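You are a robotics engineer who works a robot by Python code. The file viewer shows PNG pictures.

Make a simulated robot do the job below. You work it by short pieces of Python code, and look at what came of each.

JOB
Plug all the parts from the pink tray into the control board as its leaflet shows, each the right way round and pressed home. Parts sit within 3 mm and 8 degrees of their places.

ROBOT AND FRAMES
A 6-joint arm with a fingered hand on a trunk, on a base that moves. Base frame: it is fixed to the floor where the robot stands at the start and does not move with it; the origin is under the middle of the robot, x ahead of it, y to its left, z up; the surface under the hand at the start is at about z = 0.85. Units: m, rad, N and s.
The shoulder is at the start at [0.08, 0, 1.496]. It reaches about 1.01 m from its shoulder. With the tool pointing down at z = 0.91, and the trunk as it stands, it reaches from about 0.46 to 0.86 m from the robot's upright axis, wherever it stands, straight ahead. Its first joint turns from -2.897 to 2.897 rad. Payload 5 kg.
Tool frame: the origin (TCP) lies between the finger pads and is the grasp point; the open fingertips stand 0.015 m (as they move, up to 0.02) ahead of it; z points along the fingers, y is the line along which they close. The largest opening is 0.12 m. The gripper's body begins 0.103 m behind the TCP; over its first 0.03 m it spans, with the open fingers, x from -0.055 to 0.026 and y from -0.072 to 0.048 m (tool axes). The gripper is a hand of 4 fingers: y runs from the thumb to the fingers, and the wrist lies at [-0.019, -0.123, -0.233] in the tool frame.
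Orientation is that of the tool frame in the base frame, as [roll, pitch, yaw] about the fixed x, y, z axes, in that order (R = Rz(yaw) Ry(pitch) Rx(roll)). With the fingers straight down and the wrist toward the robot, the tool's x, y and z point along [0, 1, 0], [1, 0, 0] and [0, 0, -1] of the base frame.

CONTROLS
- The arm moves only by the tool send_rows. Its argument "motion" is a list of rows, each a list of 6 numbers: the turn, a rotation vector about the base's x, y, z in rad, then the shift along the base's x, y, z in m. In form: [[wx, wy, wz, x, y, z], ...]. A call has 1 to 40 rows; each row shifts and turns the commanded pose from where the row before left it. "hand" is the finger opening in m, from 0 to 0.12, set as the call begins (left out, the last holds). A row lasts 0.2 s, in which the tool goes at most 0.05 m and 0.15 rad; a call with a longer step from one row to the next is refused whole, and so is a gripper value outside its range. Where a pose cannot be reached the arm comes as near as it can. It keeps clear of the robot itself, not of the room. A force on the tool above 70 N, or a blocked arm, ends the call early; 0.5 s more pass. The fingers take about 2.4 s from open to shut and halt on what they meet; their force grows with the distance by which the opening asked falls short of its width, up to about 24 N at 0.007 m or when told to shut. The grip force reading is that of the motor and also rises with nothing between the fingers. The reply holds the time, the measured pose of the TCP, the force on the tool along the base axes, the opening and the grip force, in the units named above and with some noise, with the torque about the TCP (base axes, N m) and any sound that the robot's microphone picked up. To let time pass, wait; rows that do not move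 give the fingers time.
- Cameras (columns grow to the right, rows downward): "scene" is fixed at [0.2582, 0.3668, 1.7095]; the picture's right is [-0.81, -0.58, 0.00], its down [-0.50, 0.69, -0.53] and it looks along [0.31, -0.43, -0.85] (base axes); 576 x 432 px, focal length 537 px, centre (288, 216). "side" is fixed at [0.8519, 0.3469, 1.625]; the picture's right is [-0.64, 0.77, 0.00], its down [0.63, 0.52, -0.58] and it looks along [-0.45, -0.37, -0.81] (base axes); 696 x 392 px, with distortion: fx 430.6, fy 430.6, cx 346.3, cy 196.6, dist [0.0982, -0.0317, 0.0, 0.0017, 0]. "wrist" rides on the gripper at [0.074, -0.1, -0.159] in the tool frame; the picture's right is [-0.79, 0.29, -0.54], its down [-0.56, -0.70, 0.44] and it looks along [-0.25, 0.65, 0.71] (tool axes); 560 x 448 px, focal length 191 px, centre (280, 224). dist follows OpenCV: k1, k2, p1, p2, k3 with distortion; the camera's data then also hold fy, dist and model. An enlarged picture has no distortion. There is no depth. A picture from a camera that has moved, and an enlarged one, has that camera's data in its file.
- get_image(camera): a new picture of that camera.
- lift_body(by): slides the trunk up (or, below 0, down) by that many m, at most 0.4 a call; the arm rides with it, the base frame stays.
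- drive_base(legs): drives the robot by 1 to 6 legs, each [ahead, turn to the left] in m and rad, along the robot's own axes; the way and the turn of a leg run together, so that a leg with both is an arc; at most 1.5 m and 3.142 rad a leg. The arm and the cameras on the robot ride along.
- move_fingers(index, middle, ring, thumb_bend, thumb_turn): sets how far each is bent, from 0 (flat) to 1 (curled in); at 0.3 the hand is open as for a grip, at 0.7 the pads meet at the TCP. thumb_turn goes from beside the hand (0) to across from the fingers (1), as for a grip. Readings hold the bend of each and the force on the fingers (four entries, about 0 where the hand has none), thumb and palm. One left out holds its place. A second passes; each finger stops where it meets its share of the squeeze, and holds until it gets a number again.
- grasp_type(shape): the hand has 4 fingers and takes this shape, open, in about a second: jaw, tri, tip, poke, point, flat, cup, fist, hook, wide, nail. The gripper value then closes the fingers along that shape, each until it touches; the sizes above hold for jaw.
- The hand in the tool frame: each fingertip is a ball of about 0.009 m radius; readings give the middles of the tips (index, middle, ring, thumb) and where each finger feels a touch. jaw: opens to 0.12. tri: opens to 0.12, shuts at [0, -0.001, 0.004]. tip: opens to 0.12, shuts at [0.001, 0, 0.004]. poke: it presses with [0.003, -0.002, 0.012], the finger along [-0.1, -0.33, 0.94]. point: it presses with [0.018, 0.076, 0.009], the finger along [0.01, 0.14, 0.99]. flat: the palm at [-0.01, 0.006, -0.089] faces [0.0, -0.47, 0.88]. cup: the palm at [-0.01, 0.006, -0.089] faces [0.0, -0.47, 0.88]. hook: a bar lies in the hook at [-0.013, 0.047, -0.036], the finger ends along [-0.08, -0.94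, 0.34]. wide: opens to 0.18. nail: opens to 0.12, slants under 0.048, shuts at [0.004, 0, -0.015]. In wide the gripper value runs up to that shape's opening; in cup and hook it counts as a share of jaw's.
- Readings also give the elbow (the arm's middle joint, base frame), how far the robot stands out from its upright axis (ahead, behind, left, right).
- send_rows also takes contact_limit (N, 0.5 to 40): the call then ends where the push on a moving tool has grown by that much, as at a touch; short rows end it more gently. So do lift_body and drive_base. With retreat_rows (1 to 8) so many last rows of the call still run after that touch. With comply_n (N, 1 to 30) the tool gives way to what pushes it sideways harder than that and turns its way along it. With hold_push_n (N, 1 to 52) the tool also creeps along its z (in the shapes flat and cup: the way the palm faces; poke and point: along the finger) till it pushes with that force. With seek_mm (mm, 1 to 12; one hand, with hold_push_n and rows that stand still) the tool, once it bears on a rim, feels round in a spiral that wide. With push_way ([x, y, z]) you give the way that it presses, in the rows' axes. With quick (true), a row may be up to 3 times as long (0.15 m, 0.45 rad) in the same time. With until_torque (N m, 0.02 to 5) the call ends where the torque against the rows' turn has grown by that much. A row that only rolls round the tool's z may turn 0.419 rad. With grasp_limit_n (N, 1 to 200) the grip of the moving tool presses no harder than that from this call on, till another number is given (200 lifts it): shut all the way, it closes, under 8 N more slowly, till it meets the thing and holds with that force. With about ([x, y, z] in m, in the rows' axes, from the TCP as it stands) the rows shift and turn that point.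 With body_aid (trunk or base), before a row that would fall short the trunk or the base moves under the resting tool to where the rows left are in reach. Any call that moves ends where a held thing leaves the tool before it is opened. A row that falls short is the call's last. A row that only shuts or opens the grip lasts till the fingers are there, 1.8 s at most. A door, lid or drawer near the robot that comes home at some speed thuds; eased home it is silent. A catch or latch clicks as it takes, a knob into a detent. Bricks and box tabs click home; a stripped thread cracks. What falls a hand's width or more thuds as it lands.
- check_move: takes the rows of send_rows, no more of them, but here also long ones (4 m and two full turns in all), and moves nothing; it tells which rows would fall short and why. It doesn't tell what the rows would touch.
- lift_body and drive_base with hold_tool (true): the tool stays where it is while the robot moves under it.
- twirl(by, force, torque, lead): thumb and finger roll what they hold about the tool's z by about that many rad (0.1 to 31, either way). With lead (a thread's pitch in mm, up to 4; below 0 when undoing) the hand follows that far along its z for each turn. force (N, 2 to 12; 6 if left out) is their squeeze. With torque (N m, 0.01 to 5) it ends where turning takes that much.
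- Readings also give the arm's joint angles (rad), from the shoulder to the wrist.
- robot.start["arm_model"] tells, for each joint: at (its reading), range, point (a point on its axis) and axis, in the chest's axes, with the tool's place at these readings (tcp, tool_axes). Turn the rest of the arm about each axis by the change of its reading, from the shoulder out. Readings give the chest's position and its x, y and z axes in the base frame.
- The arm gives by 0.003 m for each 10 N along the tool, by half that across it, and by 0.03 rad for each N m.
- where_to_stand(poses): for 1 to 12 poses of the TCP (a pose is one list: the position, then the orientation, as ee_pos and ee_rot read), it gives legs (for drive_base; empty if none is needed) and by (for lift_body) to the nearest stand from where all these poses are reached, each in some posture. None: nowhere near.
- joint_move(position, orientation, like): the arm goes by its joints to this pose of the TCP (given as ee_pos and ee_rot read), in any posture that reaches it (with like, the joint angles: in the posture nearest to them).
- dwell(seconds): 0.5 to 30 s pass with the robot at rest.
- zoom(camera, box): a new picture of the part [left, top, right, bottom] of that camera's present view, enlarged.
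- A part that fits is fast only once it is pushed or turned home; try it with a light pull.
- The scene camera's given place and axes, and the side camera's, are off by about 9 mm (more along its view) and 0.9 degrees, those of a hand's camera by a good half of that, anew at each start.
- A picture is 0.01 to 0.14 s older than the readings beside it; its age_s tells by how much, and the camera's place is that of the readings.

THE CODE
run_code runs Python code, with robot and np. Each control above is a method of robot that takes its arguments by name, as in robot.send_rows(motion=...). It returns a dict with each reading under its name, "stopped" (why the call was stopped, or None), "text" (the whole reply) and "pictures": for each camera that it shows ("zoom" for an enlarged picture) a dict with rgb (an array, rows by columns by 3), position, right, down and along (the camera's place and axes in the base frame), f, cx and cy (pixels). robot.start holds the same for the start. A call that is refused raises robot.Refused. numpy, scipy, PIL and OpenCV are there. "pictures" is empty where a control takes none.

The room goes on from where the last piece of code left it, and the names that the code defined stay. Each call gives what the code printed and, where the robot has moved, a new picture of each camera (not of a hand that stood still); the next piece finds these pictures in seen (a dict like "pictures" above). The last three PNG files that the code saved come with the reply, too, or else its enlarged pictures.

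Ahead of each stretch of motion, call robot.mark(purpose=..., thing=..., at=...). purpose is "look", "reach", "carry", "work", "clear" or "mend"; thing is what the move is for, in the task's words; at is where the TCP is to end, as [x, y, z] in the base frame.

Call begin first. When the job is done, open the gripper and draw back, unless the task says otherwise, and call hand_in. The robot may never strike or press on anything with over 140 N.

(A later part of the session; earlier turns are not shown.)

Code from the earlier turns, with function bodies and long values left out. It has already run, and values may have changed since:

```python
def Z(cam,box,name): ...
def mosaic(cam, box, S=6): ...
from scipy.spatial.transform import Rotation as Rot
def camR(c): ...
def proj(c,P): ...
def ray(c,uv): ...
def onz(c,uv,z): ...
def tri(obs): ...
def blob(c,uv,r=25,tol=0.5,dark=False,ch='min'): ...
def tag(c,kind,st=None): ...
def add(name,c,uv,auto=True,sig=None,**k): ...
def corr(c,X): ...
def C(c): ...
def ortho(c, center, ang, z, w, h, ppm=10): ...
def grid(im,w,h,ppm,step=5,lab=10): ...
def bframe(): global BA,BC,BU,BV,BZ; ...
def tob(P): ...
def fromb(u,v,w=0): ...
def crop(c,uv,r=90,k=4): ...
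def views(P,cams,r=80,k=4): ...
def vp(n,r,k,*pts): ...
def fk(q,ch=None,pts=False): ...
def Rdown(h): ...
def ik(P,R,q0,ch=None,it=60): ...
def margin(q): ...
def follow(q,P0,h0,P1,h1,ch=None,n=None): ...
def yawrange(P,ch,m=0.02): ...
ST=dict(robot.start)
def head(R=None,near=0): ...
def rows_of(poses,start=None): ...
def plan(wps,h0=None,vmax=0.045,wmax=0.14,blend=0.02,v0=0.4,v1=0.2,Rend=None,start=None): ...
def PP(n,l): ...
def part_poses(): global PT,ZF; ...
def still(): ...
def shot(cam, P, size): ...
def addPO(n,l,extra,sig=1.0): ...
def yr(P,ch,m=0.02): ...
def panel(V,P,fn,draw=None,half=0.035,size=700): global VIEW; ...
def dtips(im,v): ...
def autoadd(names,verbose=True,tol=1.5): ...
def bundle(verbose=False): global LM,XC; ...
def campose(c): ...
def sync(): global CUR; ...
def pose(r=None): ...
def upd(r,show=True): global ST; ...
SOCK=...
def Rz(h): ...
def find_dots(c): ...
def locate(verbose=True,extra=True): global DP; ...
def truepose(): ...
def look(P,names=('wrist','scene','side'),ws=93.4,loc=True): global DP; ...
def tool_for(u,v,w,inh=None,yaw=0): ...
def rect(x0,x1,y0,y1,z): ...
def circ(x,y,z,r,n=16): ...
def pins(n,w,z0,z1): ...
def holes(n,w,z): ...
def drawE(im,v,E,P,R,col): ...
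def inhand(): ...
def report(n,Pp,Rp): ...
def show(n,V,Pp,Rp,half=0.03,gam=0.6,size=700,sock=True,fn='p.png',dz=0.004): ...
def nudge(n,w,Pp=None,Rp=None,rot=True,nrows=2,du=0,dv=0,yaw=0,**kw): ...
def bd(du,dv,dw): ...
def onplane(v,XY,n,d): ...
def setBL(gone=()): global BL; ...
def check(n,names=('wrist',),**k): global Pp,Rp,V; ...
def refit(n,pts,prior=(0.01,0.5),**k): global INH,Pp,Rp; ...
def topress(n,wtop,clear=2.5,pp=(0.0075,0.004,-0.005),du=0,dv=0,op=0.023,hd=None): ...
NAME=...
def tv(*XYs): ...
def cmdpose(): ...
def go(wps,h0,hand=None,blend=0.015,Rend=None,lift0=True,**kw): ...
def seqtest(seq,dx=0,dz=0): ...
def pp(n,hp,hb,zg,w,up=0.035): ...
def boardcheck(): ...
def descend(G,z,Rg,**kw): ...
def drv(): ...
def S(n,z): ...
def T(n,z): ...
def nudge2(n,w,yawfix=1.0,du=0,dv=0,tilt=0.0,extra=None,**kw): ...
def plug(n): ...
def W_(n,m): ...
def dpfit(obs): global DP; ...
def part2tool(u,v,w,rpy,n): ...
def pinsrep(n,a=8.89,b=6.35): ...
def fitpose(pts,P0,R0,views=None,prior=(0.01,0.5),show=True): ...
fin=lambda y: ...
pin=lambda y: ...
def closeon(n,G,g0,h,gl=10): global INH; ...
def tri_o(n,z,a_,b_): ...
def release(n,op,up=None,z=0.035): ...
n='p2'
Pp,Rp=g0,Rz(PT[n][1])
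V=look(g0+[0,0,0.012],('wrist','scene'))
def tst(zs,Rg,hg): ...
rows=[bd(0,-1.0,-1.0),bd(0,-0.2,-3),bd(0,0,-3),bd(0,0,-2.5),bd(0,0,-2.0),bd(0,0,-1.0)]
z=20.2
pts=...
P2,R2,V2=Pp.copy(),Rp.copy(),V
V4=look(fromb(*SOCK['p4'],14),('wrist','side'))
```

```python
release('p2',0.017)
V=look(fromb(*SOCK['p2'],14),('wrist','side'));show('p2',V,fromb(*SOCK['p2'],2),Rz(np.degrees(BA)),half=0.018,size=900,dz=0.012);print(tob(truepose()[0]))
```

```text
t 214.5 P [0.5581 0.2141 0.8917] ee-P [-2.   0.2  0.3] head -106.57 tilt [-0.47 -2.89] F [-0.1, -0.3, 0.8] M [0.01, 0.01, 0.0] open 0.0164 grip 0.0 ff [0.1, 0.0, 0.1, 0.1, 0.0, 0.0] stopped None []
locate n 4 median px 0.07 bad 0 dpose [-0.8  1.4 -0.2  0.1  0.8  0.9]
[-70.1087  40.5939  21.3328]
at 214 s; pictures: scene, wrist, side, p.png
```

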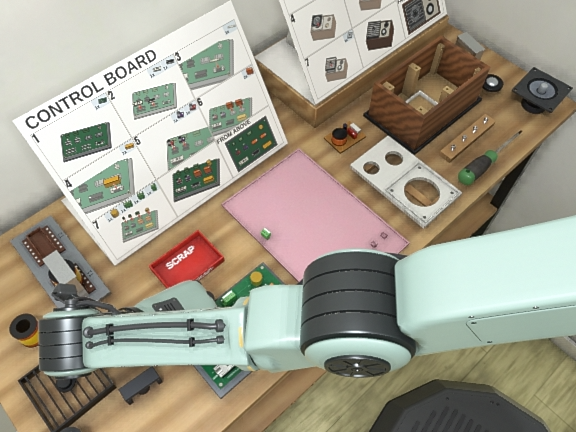

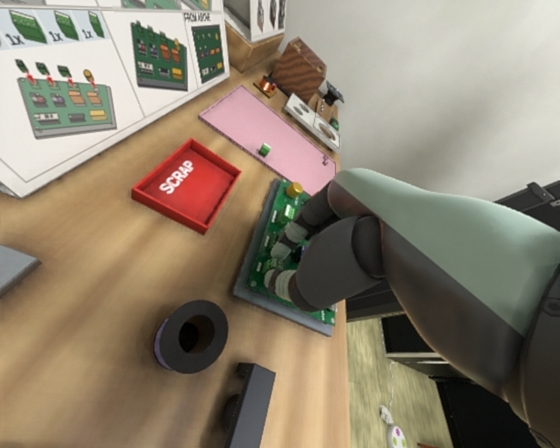

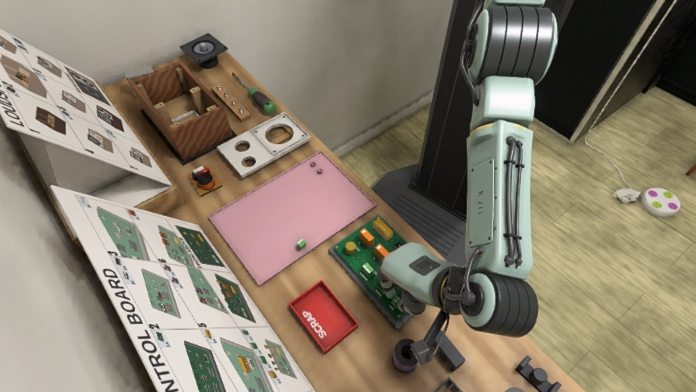

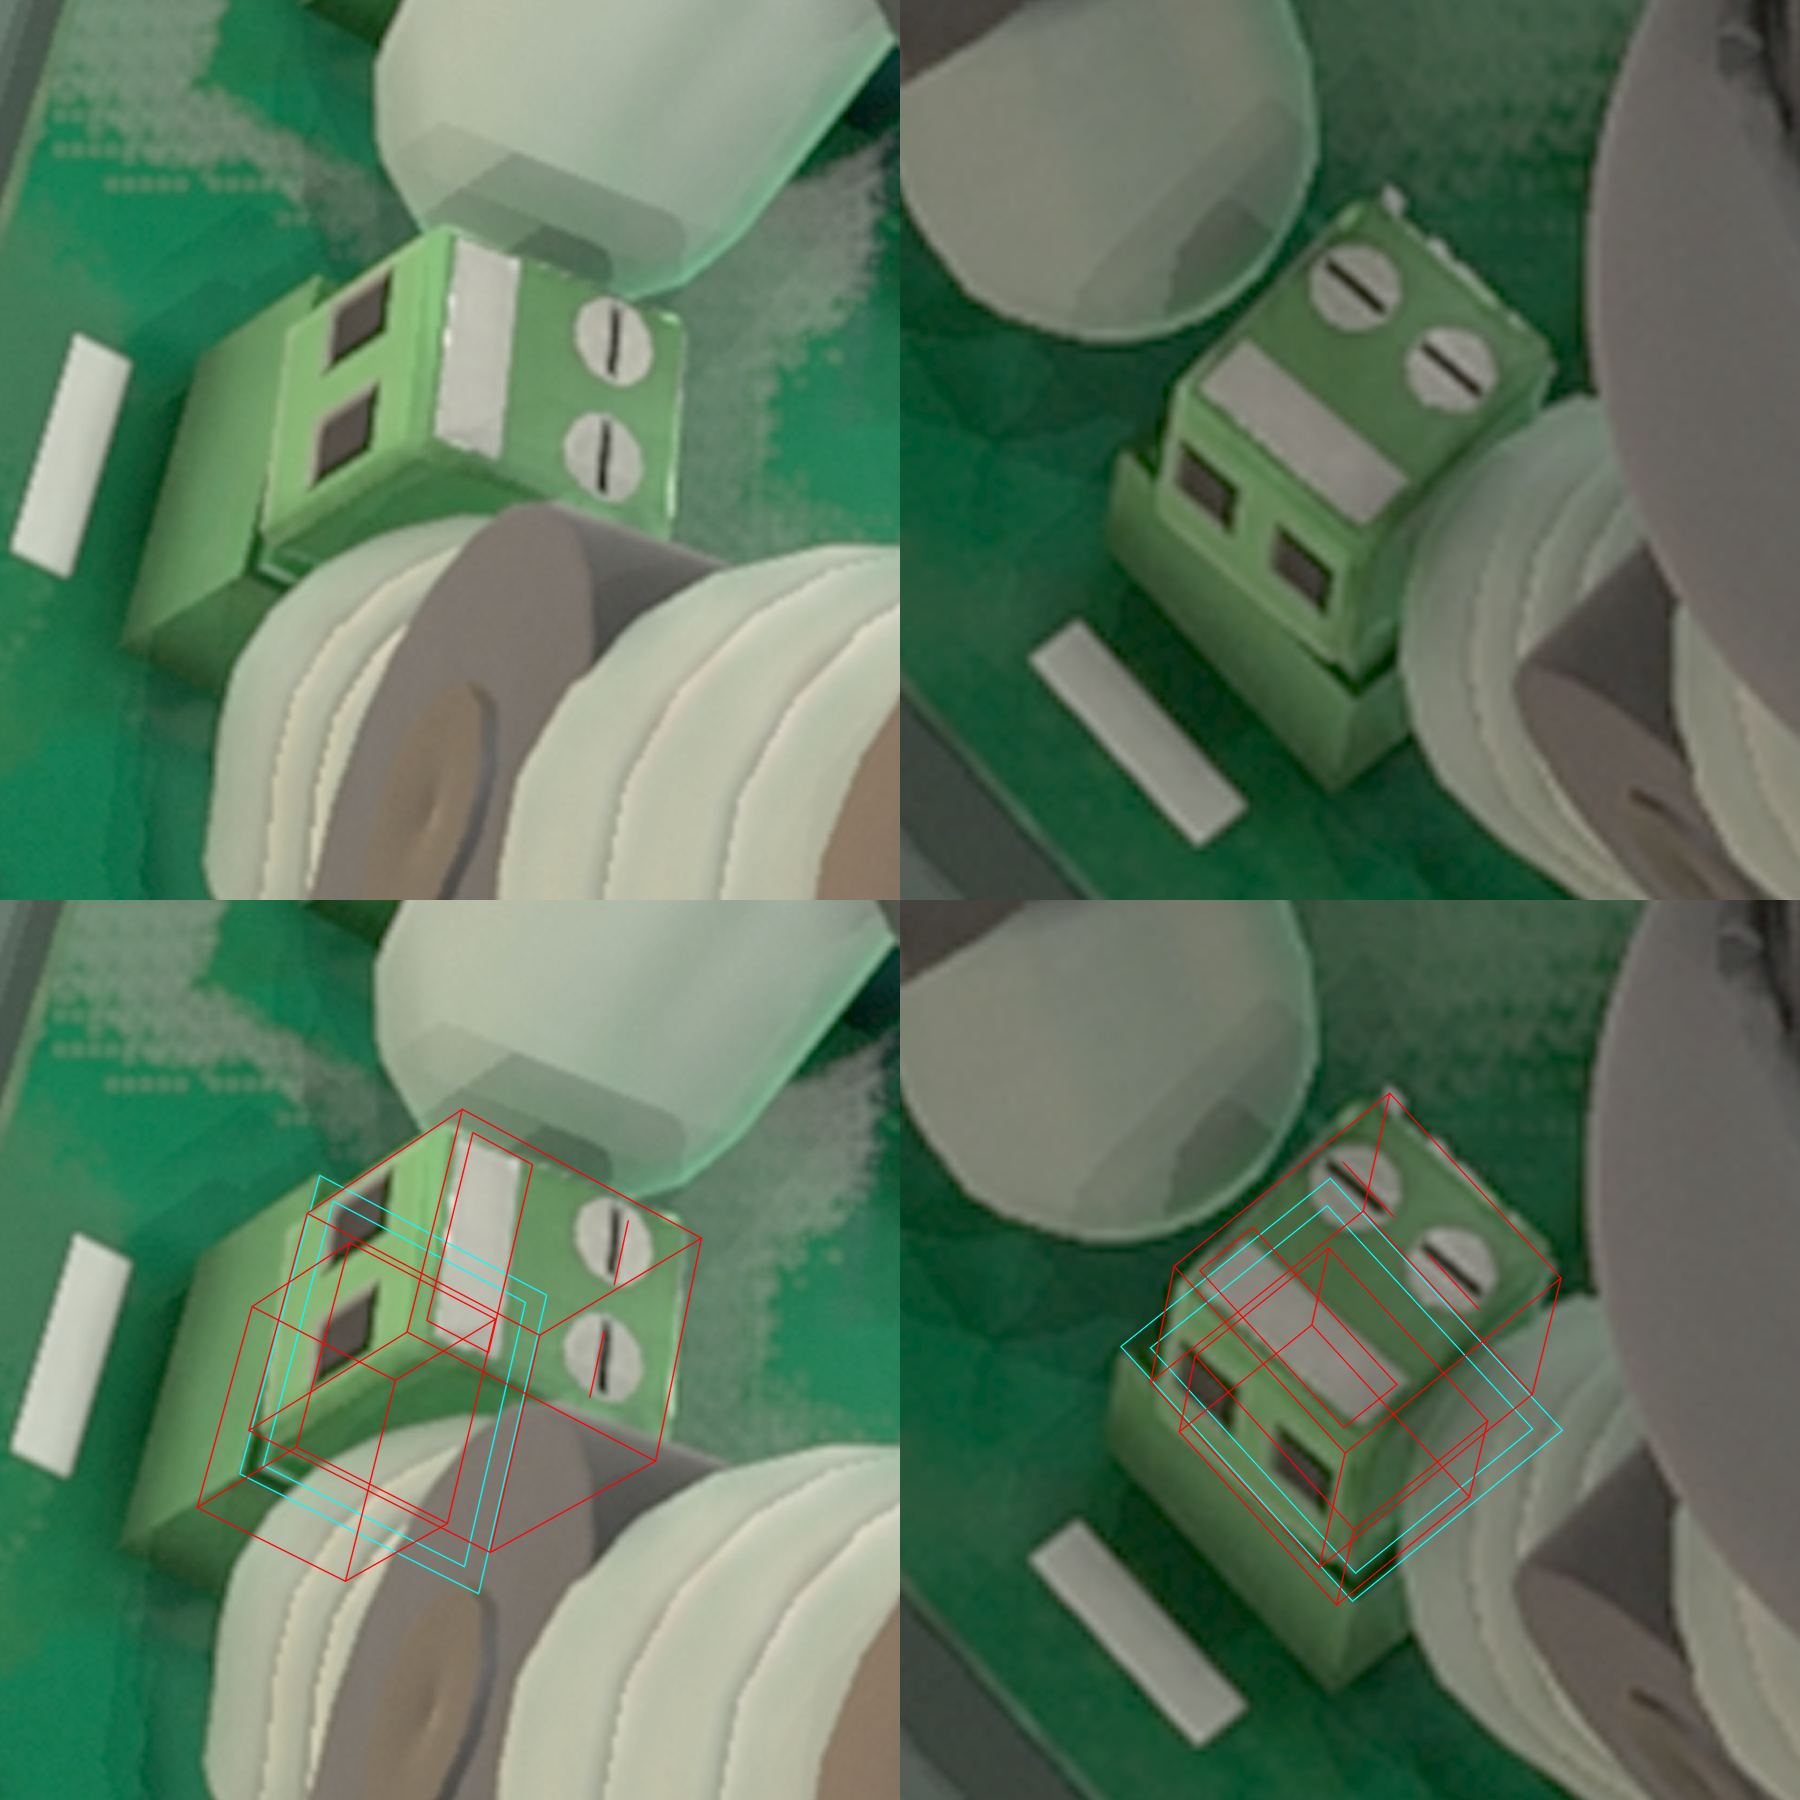

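```python
z=20.2
pts=[((2.54,-2.35,z),(615,341)),((-2.54,-2.35,z),(604,456)),((4.28,5.25,20.1),(455,238)),((4.28,2.35,20.1),(519,261)),((-4.28,5.25,20.1),(438,434)),((-4.28,2.35,20.1),(501,459)),
((2.54,-2.35,z),(1355,288)),((-2.54,-2.35,z),(1452,369)),((4.28,2.35,20.1),(1248,340)),((4.28,5.25,20.1),(1201,390)),((-4.28,5.25,20.1),(1361,526)),((-4.28,2.35,20.1),(1409,477)),
((4.9,5.9,8.3),(288,331)),((-4.9,5.9,8.3),(264,538)),((4.9,5.9,8.3),(1159,515)),((-4.9,5.9,8.3),(1343,666))]
Pp,Rp=fitpose(pts,P2,R2,prior=(0.01,0.5));report('p2',Pp,Rp);show('p2',V,Pp,Rp,half=0.018,size=900,dz=0.012)
Pt,Rt=truepose();print(Rt.T@(Pp+Rp@[0,0,0.016]-Pt)*1000,ST['fingertips'])
c=fromb(*SOCK['p2'],18)
for ang in (-4,-8,-12):
    Q=Rz(ang);print(ang,robot.check_move(motion=[np.r_[0,0,0,bd(0,1.5,1.5)[3:]].tolist(),[0,0,np.radians(ang)/2,0,0,0],[0,0,np.radians(ang)/2,0,0,0]])['text'].split('\n')[0][:200])
```

```text
fit P [0.5618 0.2147 0.8734] rpy [  0.7   2.  -94.5] res [0, -1, 2, 0, 3, 1, 0, 2, 1, 1, 0, 0, -1, 0, -1, 0, -2, 0, -2, -1, 1, 1, 0, 1, 1, -1, -2, 11, 0, -2, 0, 3]
p2 du,dv,w (mm) [-0.6   0.2   2.08] roll,pitch,yaw [0.7 2.  7.1]
[ 3.4758 -0.3907  3.268 ] [[0.0038, 0.0149, 0.005], [-0.0104, -0.0025, -0.0687], [-0.0332, -0.0042, -0.0768], [-0.0003, -0.0156, 0.0037]]
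-4 every row is in reach
-8 would fall short: row 3 (row 3: the arm is stretched; short by 0.002 m and 0.07 rad; the last pose is in reach with the trunk moved by -0.05 m; with body_aid the robot looks for a place from which the
-12 would fall short: row 2, 3 (row 2: the arm is stretched; short by 0.001 m and 0.052 rad; the last pose is in reach with the trunk moved by -0.05 m; with body_aid the robot looks for a place from which
at 214 s; pictures: scene, wrist, side, p.png
```

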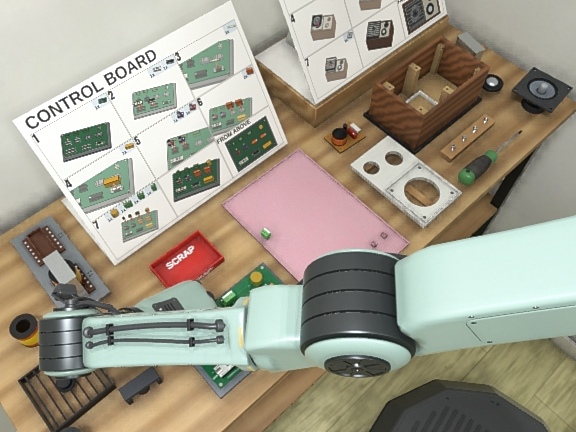

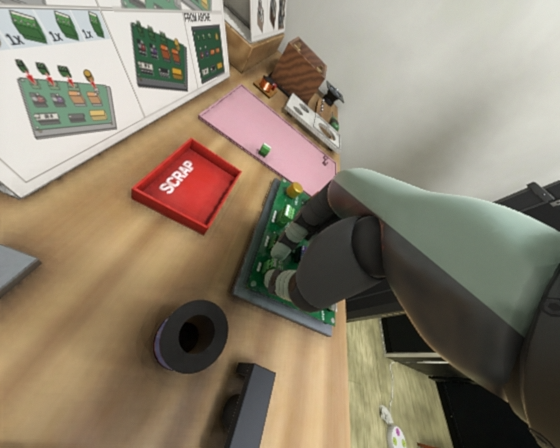

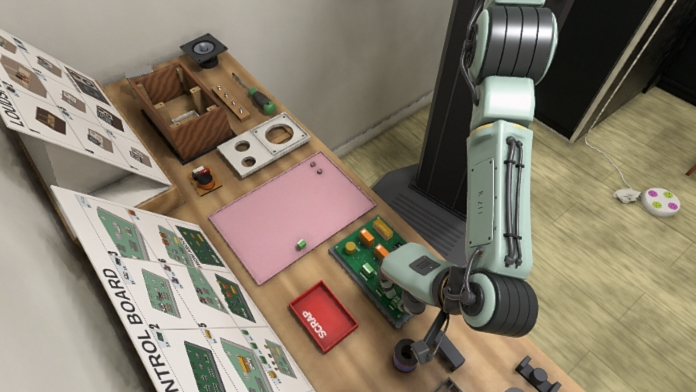

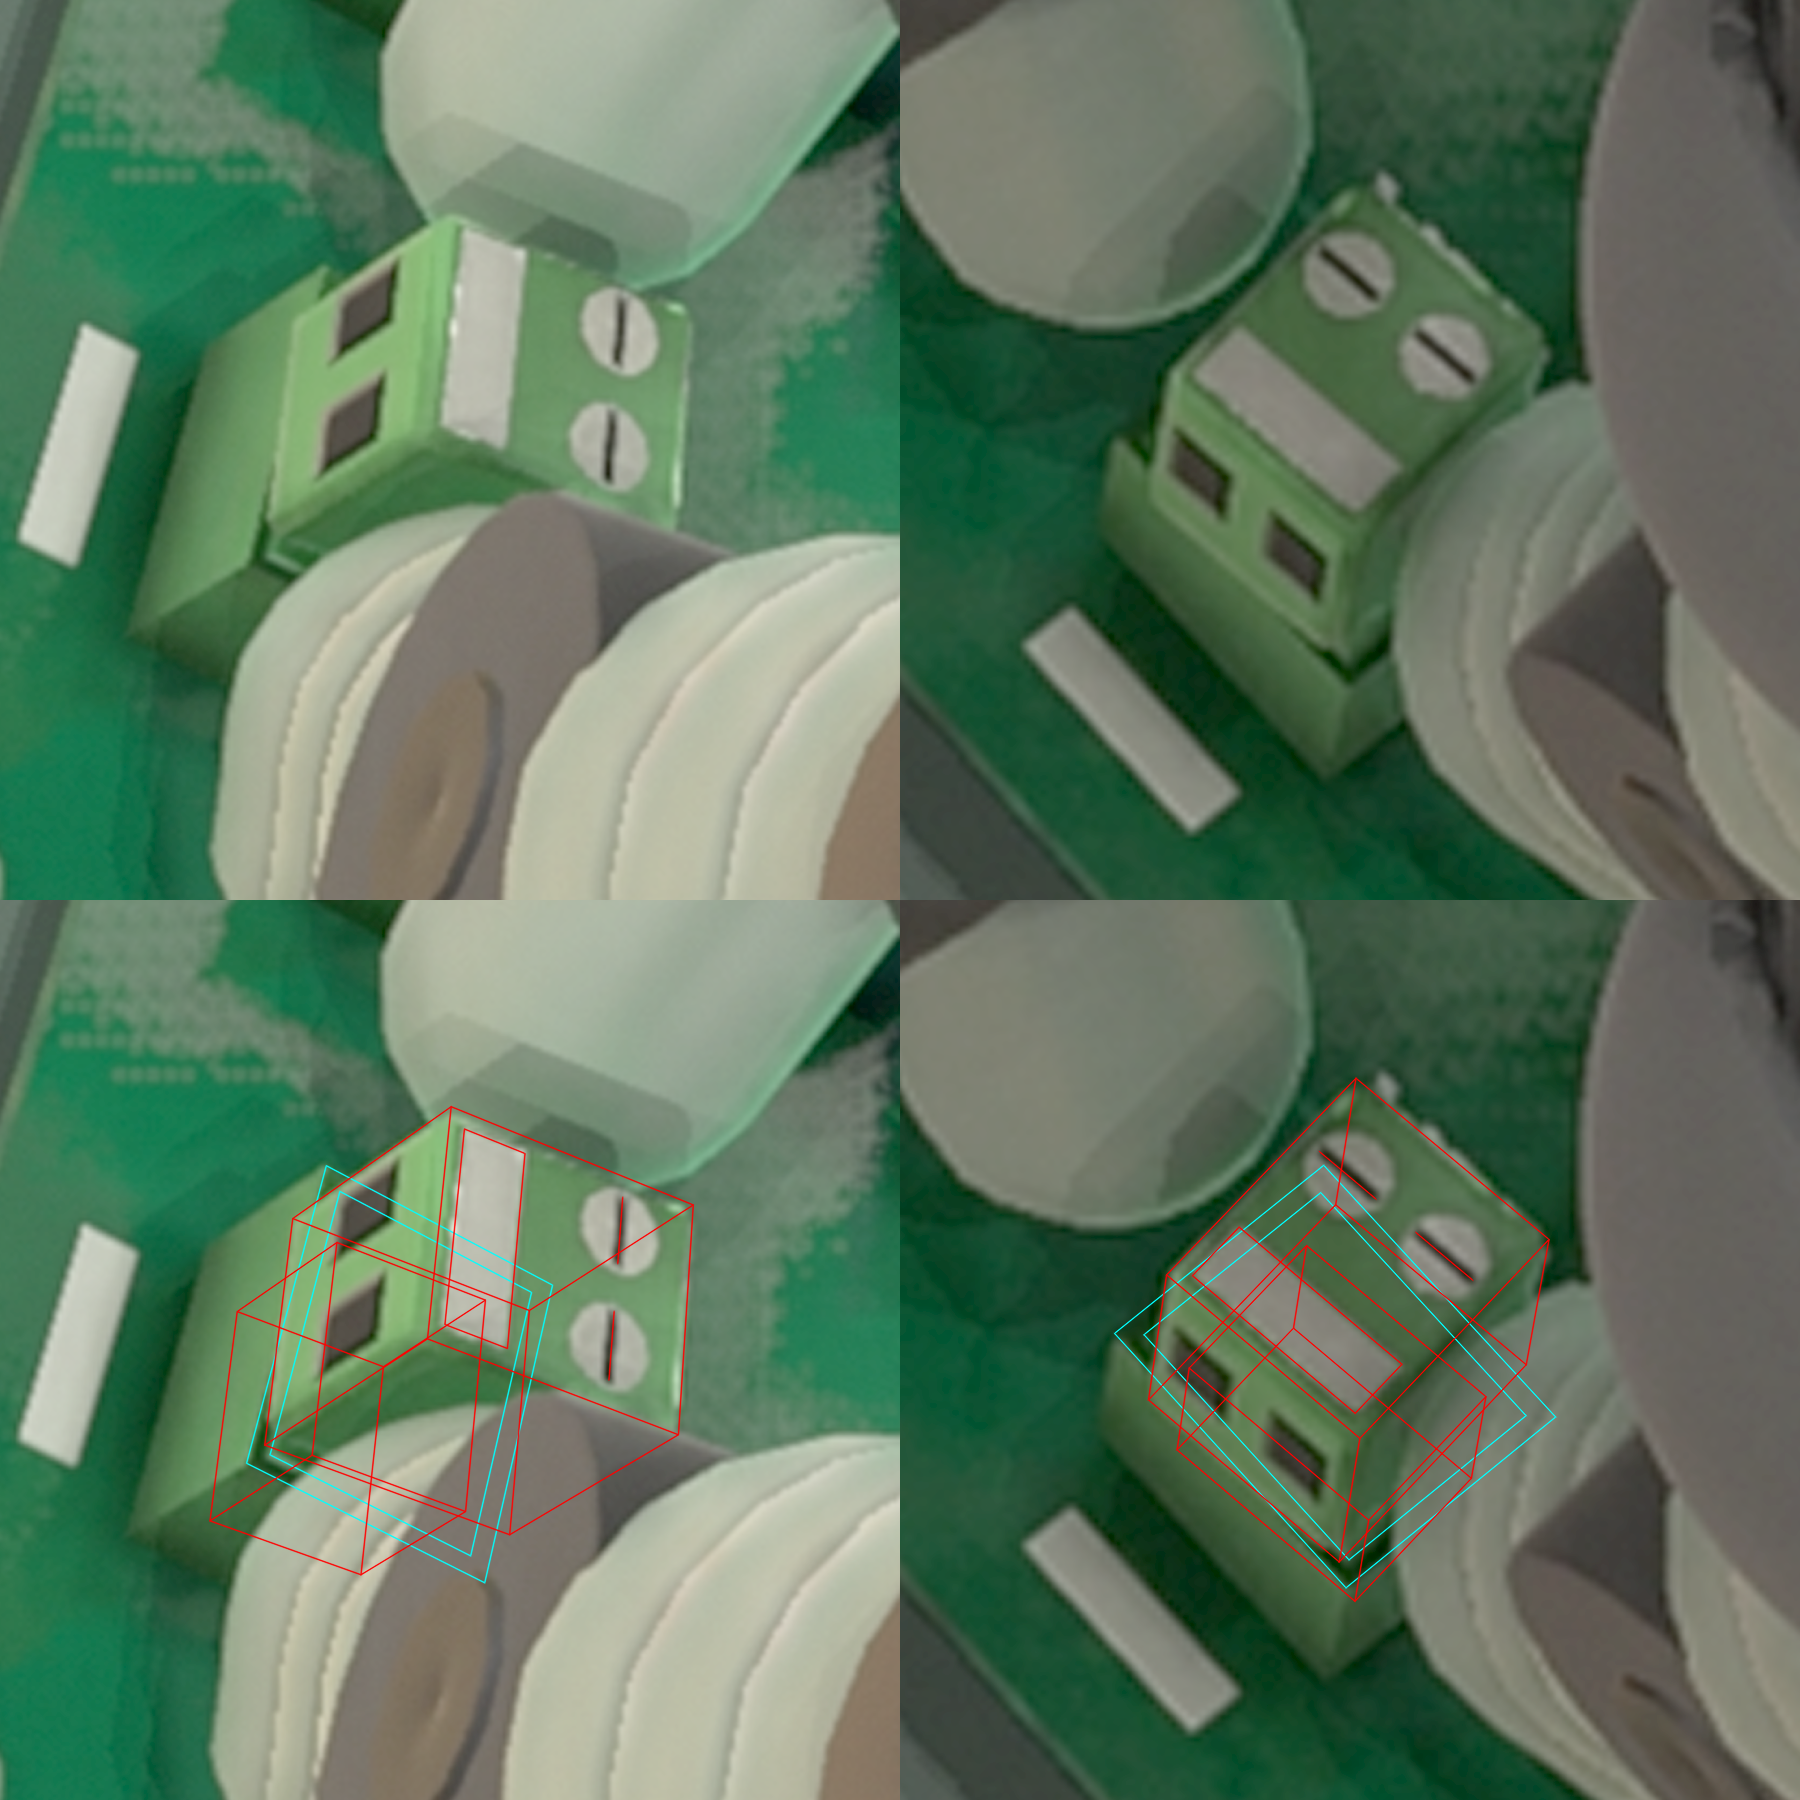

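```python
Pt,Rt=truepose();c=Pp+Rp@[0,0,0.0165]
def regrip(tl,ang):
    R1=Rot.from_rotvec(BU*np.radians(tl)).as_matrix()@Rt
    P1=c-R1@[0.0014,-0.0004,0.004]
    ps=[(P1,R1)]+[(c+Rz(a)@(P1-c),Rz(a)@R1) for a in (ang/2,ang)]
    return ps
for tl in (0,3,5,7):
    for ang in (-9,-14):
        ps=regrip(tl,ang);print(tl,ang,np.degrees(ps[0][1][:2,2]).round(1),((ps[0][0]-Pt)*1000).round(1),robot.check_move(motion=rows_of(ps,(Pt,Rt)))['text'].split('\n')[0][:110])
```

```text
0 -9 [-0.6 -2.9] [ 2.  -0.6  1.2] would fall short: row 3 (row 3: the arm is stretched; short by 0.002 m and 0.07 rad; the last pose is in reach
0 -14 [-0.6 -2.9] [ 2.  -0.6  1.2] would fall short: row 2, 3 (row 2: the arm is stretched; short by 0.0 m and 0.087 rad; the last pose is in rea
3 -9 [ 2.4 -3.5] [ 1.8 -0.5  1.2] every row is in reach
3 -14 [ 2.4 -3.5] [ 1.8 -0.5  1.2] would fall short: row 3 (row 3: the arm is stretched; short by 0.002 m and 0.122 rad; the last pose is in reac
5 -9 [ 4.3 -3.9] [ 1.7 -0.5  1.1] every row is in reach
5 -14 [ 4.3 -3.9] [ 1.7 -0.5  1.1] would fall short: row 3 (row 3: the arm is stretched; short by 0.001 m and 0.07 rad; the last pose is in reach
7 -9 [ 6.3 -4.3] [ 1.5 -0.5  1. ] every row is in reach
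7 -14 [ 6.3 -4.3] [ 1.5 -0.5  1. ] every row is in reach
at 214 s; pictures: scene, wrist, side
```

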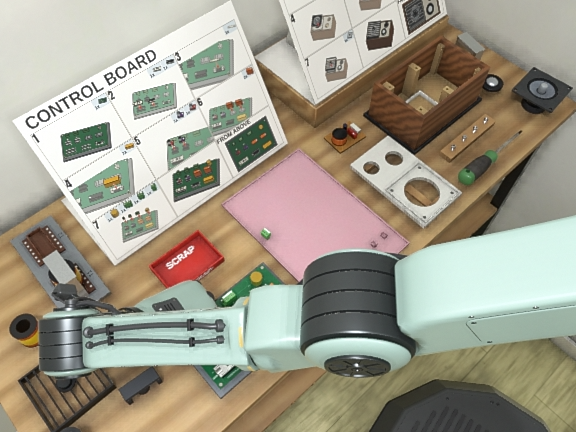

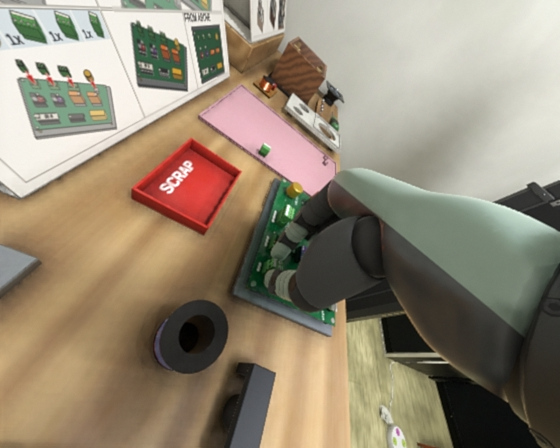

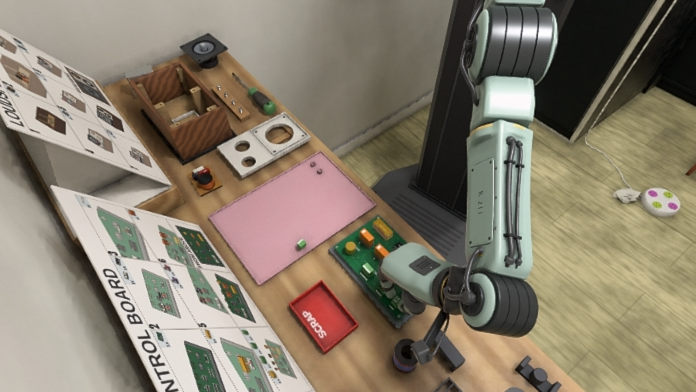

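```python
robot.mark(purpose='mend',thing=NAME['p2'],at=regrip(6,-9)[2][0].tolist())
P1,R1=regrip(6.5,-9)[0]
r=np.array(rows_of([(P1,R1)],(Pt,Rt))[0])
upd(robot.send_rows(motion=[(r*0.6).tolist(),(r*0.4).tolist()]))
V=look(fromb(*SOCK['p2'],14),('wrist','side'));Pt,Rt=truepose();print((P1-Pt)*1000,Rt.T@(c-Pt)*1000)
show('p2',V,Pp,Rp,half=0.018,size=900,dz=0.012)
```

```text
t 215.3 P [0.5589 0.2152 0.8936] ee-P [-1.6  0.1  1.5] head -106.95 tilt [ 5.89 -4.03] F [-0.3, 0.3, -0.1] M [0.01, -0.02, -0.02] open 0.0174 grip 0.0 ff [0.0, 0.0, 0.0, 0.0, 0.0, 0.0] stopped None []
locate n 8 median px 0.17 bad 1 dpose [ 1.6  0.3  0.9  0.5 -1.   0.3]
[ 0.3025  0.2754 -0.2003] [ 1.5859 -0.7377  4.2128]
at 215 s; pictures: scene, wrist, side, p.png
```

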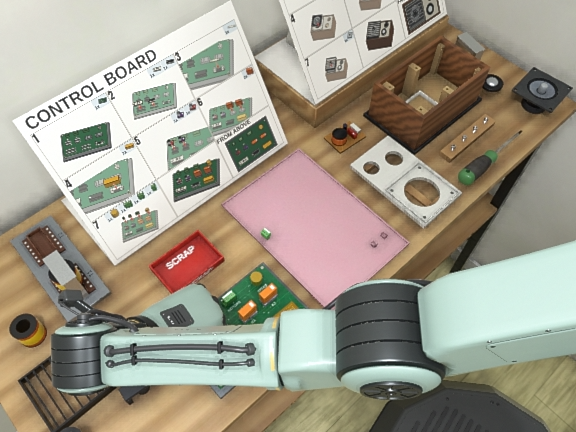

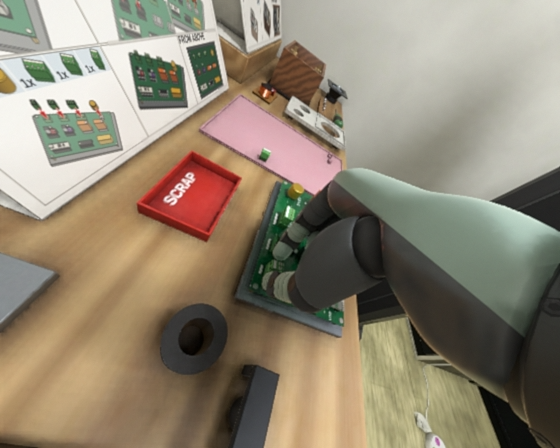

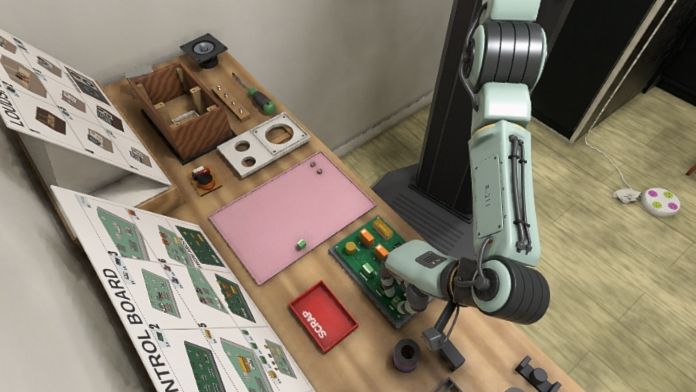

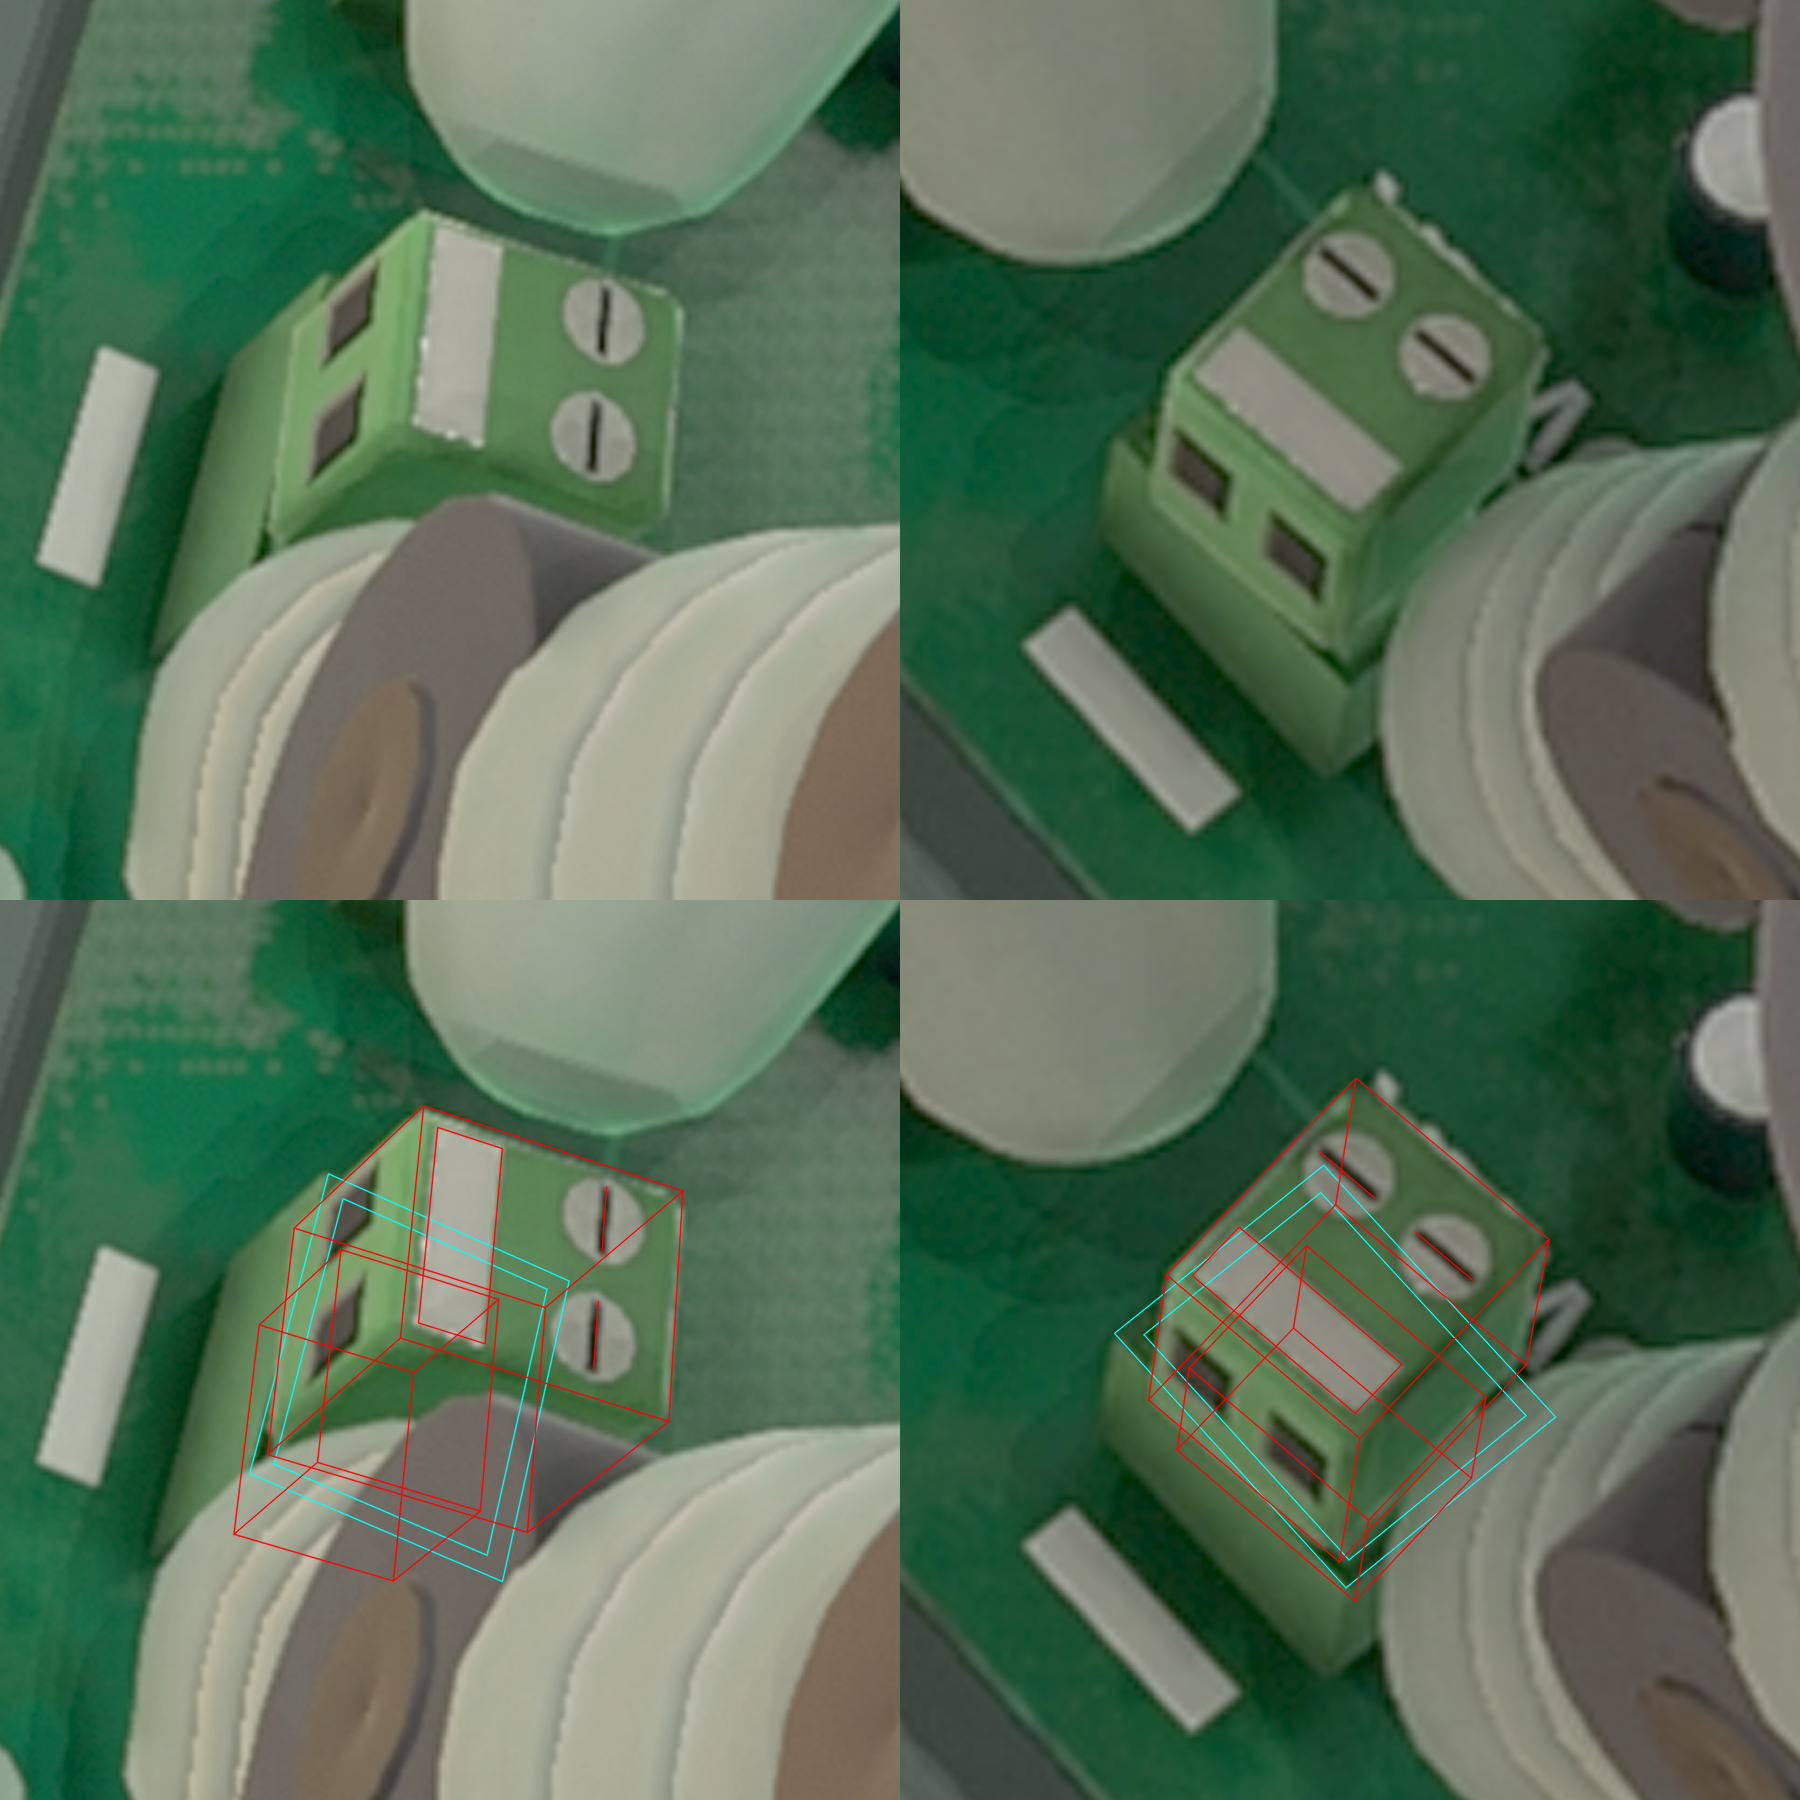

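```python
upd(robot.send_rows(motion=[[0]*6]*2,hand=0.0,grasp_limit_n=8))
Pt,Rt=truepose();a=np.radians(-8)
rows=[[0,0,a*f,0,0,-0.0002] for f in (0.35,0.35,0.3)]
upd(robot.send_rows(motion=rows,about=(c-Pt).tolist(),until_torque=0.2))
V=look(fromb(*SOCK['p2'],14),('wrist','side'));print(ST['fingertips'])
show('p2',V,fromb(*SOCK['p2'],2),Rz(np.degrees(BA)),half=0.018,size=900,dz=0.012)
```

```text
t 217.0 P [0.5587 0.2156 0.8937] ee-P [-1.5  0.2  1.4] head -106.93 tilt [ 5.88 -4.05] F [0.0, 0.9, -0.2] M [0.01, -0.01, -0.01] open 0.0053 grip 8.1 ff [6.8, 0.0, 0.0, 0.1, 7.6, 0.1] stopped None ['mean force: [-0.06, 0.49, 0.2]', 'touch: [[0.0011, 0.0043, 0.0044], -, -, [0.0009, -0.006, 0.0045]]']
t 217.9 P [0.559  0.2147 0.8939] ee-P [-1.3  1.1  1. ] head -114.96 tilt [ 5.39 -5.02] F [-0.4, -0.2, 1.8] M [0.02, -0.03, 0.06] open 0.0047 grip 8.0 ff [8.1, 0.0, 0.0, 0.1, 8.4, 0.1] stopped None ['touch: [[-0.0004, 0.0046, 0.0049], -, -, [0.001, -0.0072, 0.0039]]']
locate n 7 median px 0.08 bad 0 dpose [ 0.4 -0.9  0.2  0.9 -0.  -0.4]
[[0.0016, 0.0113, 0.0058], [-0.0122, -0.0031, -0.0699], [-0.0329, -0.0055, -0.0779], [-0.0017, -0.0127, 0.0032]]
at 218 s; pictures: scene, wrist, side, p.png
```

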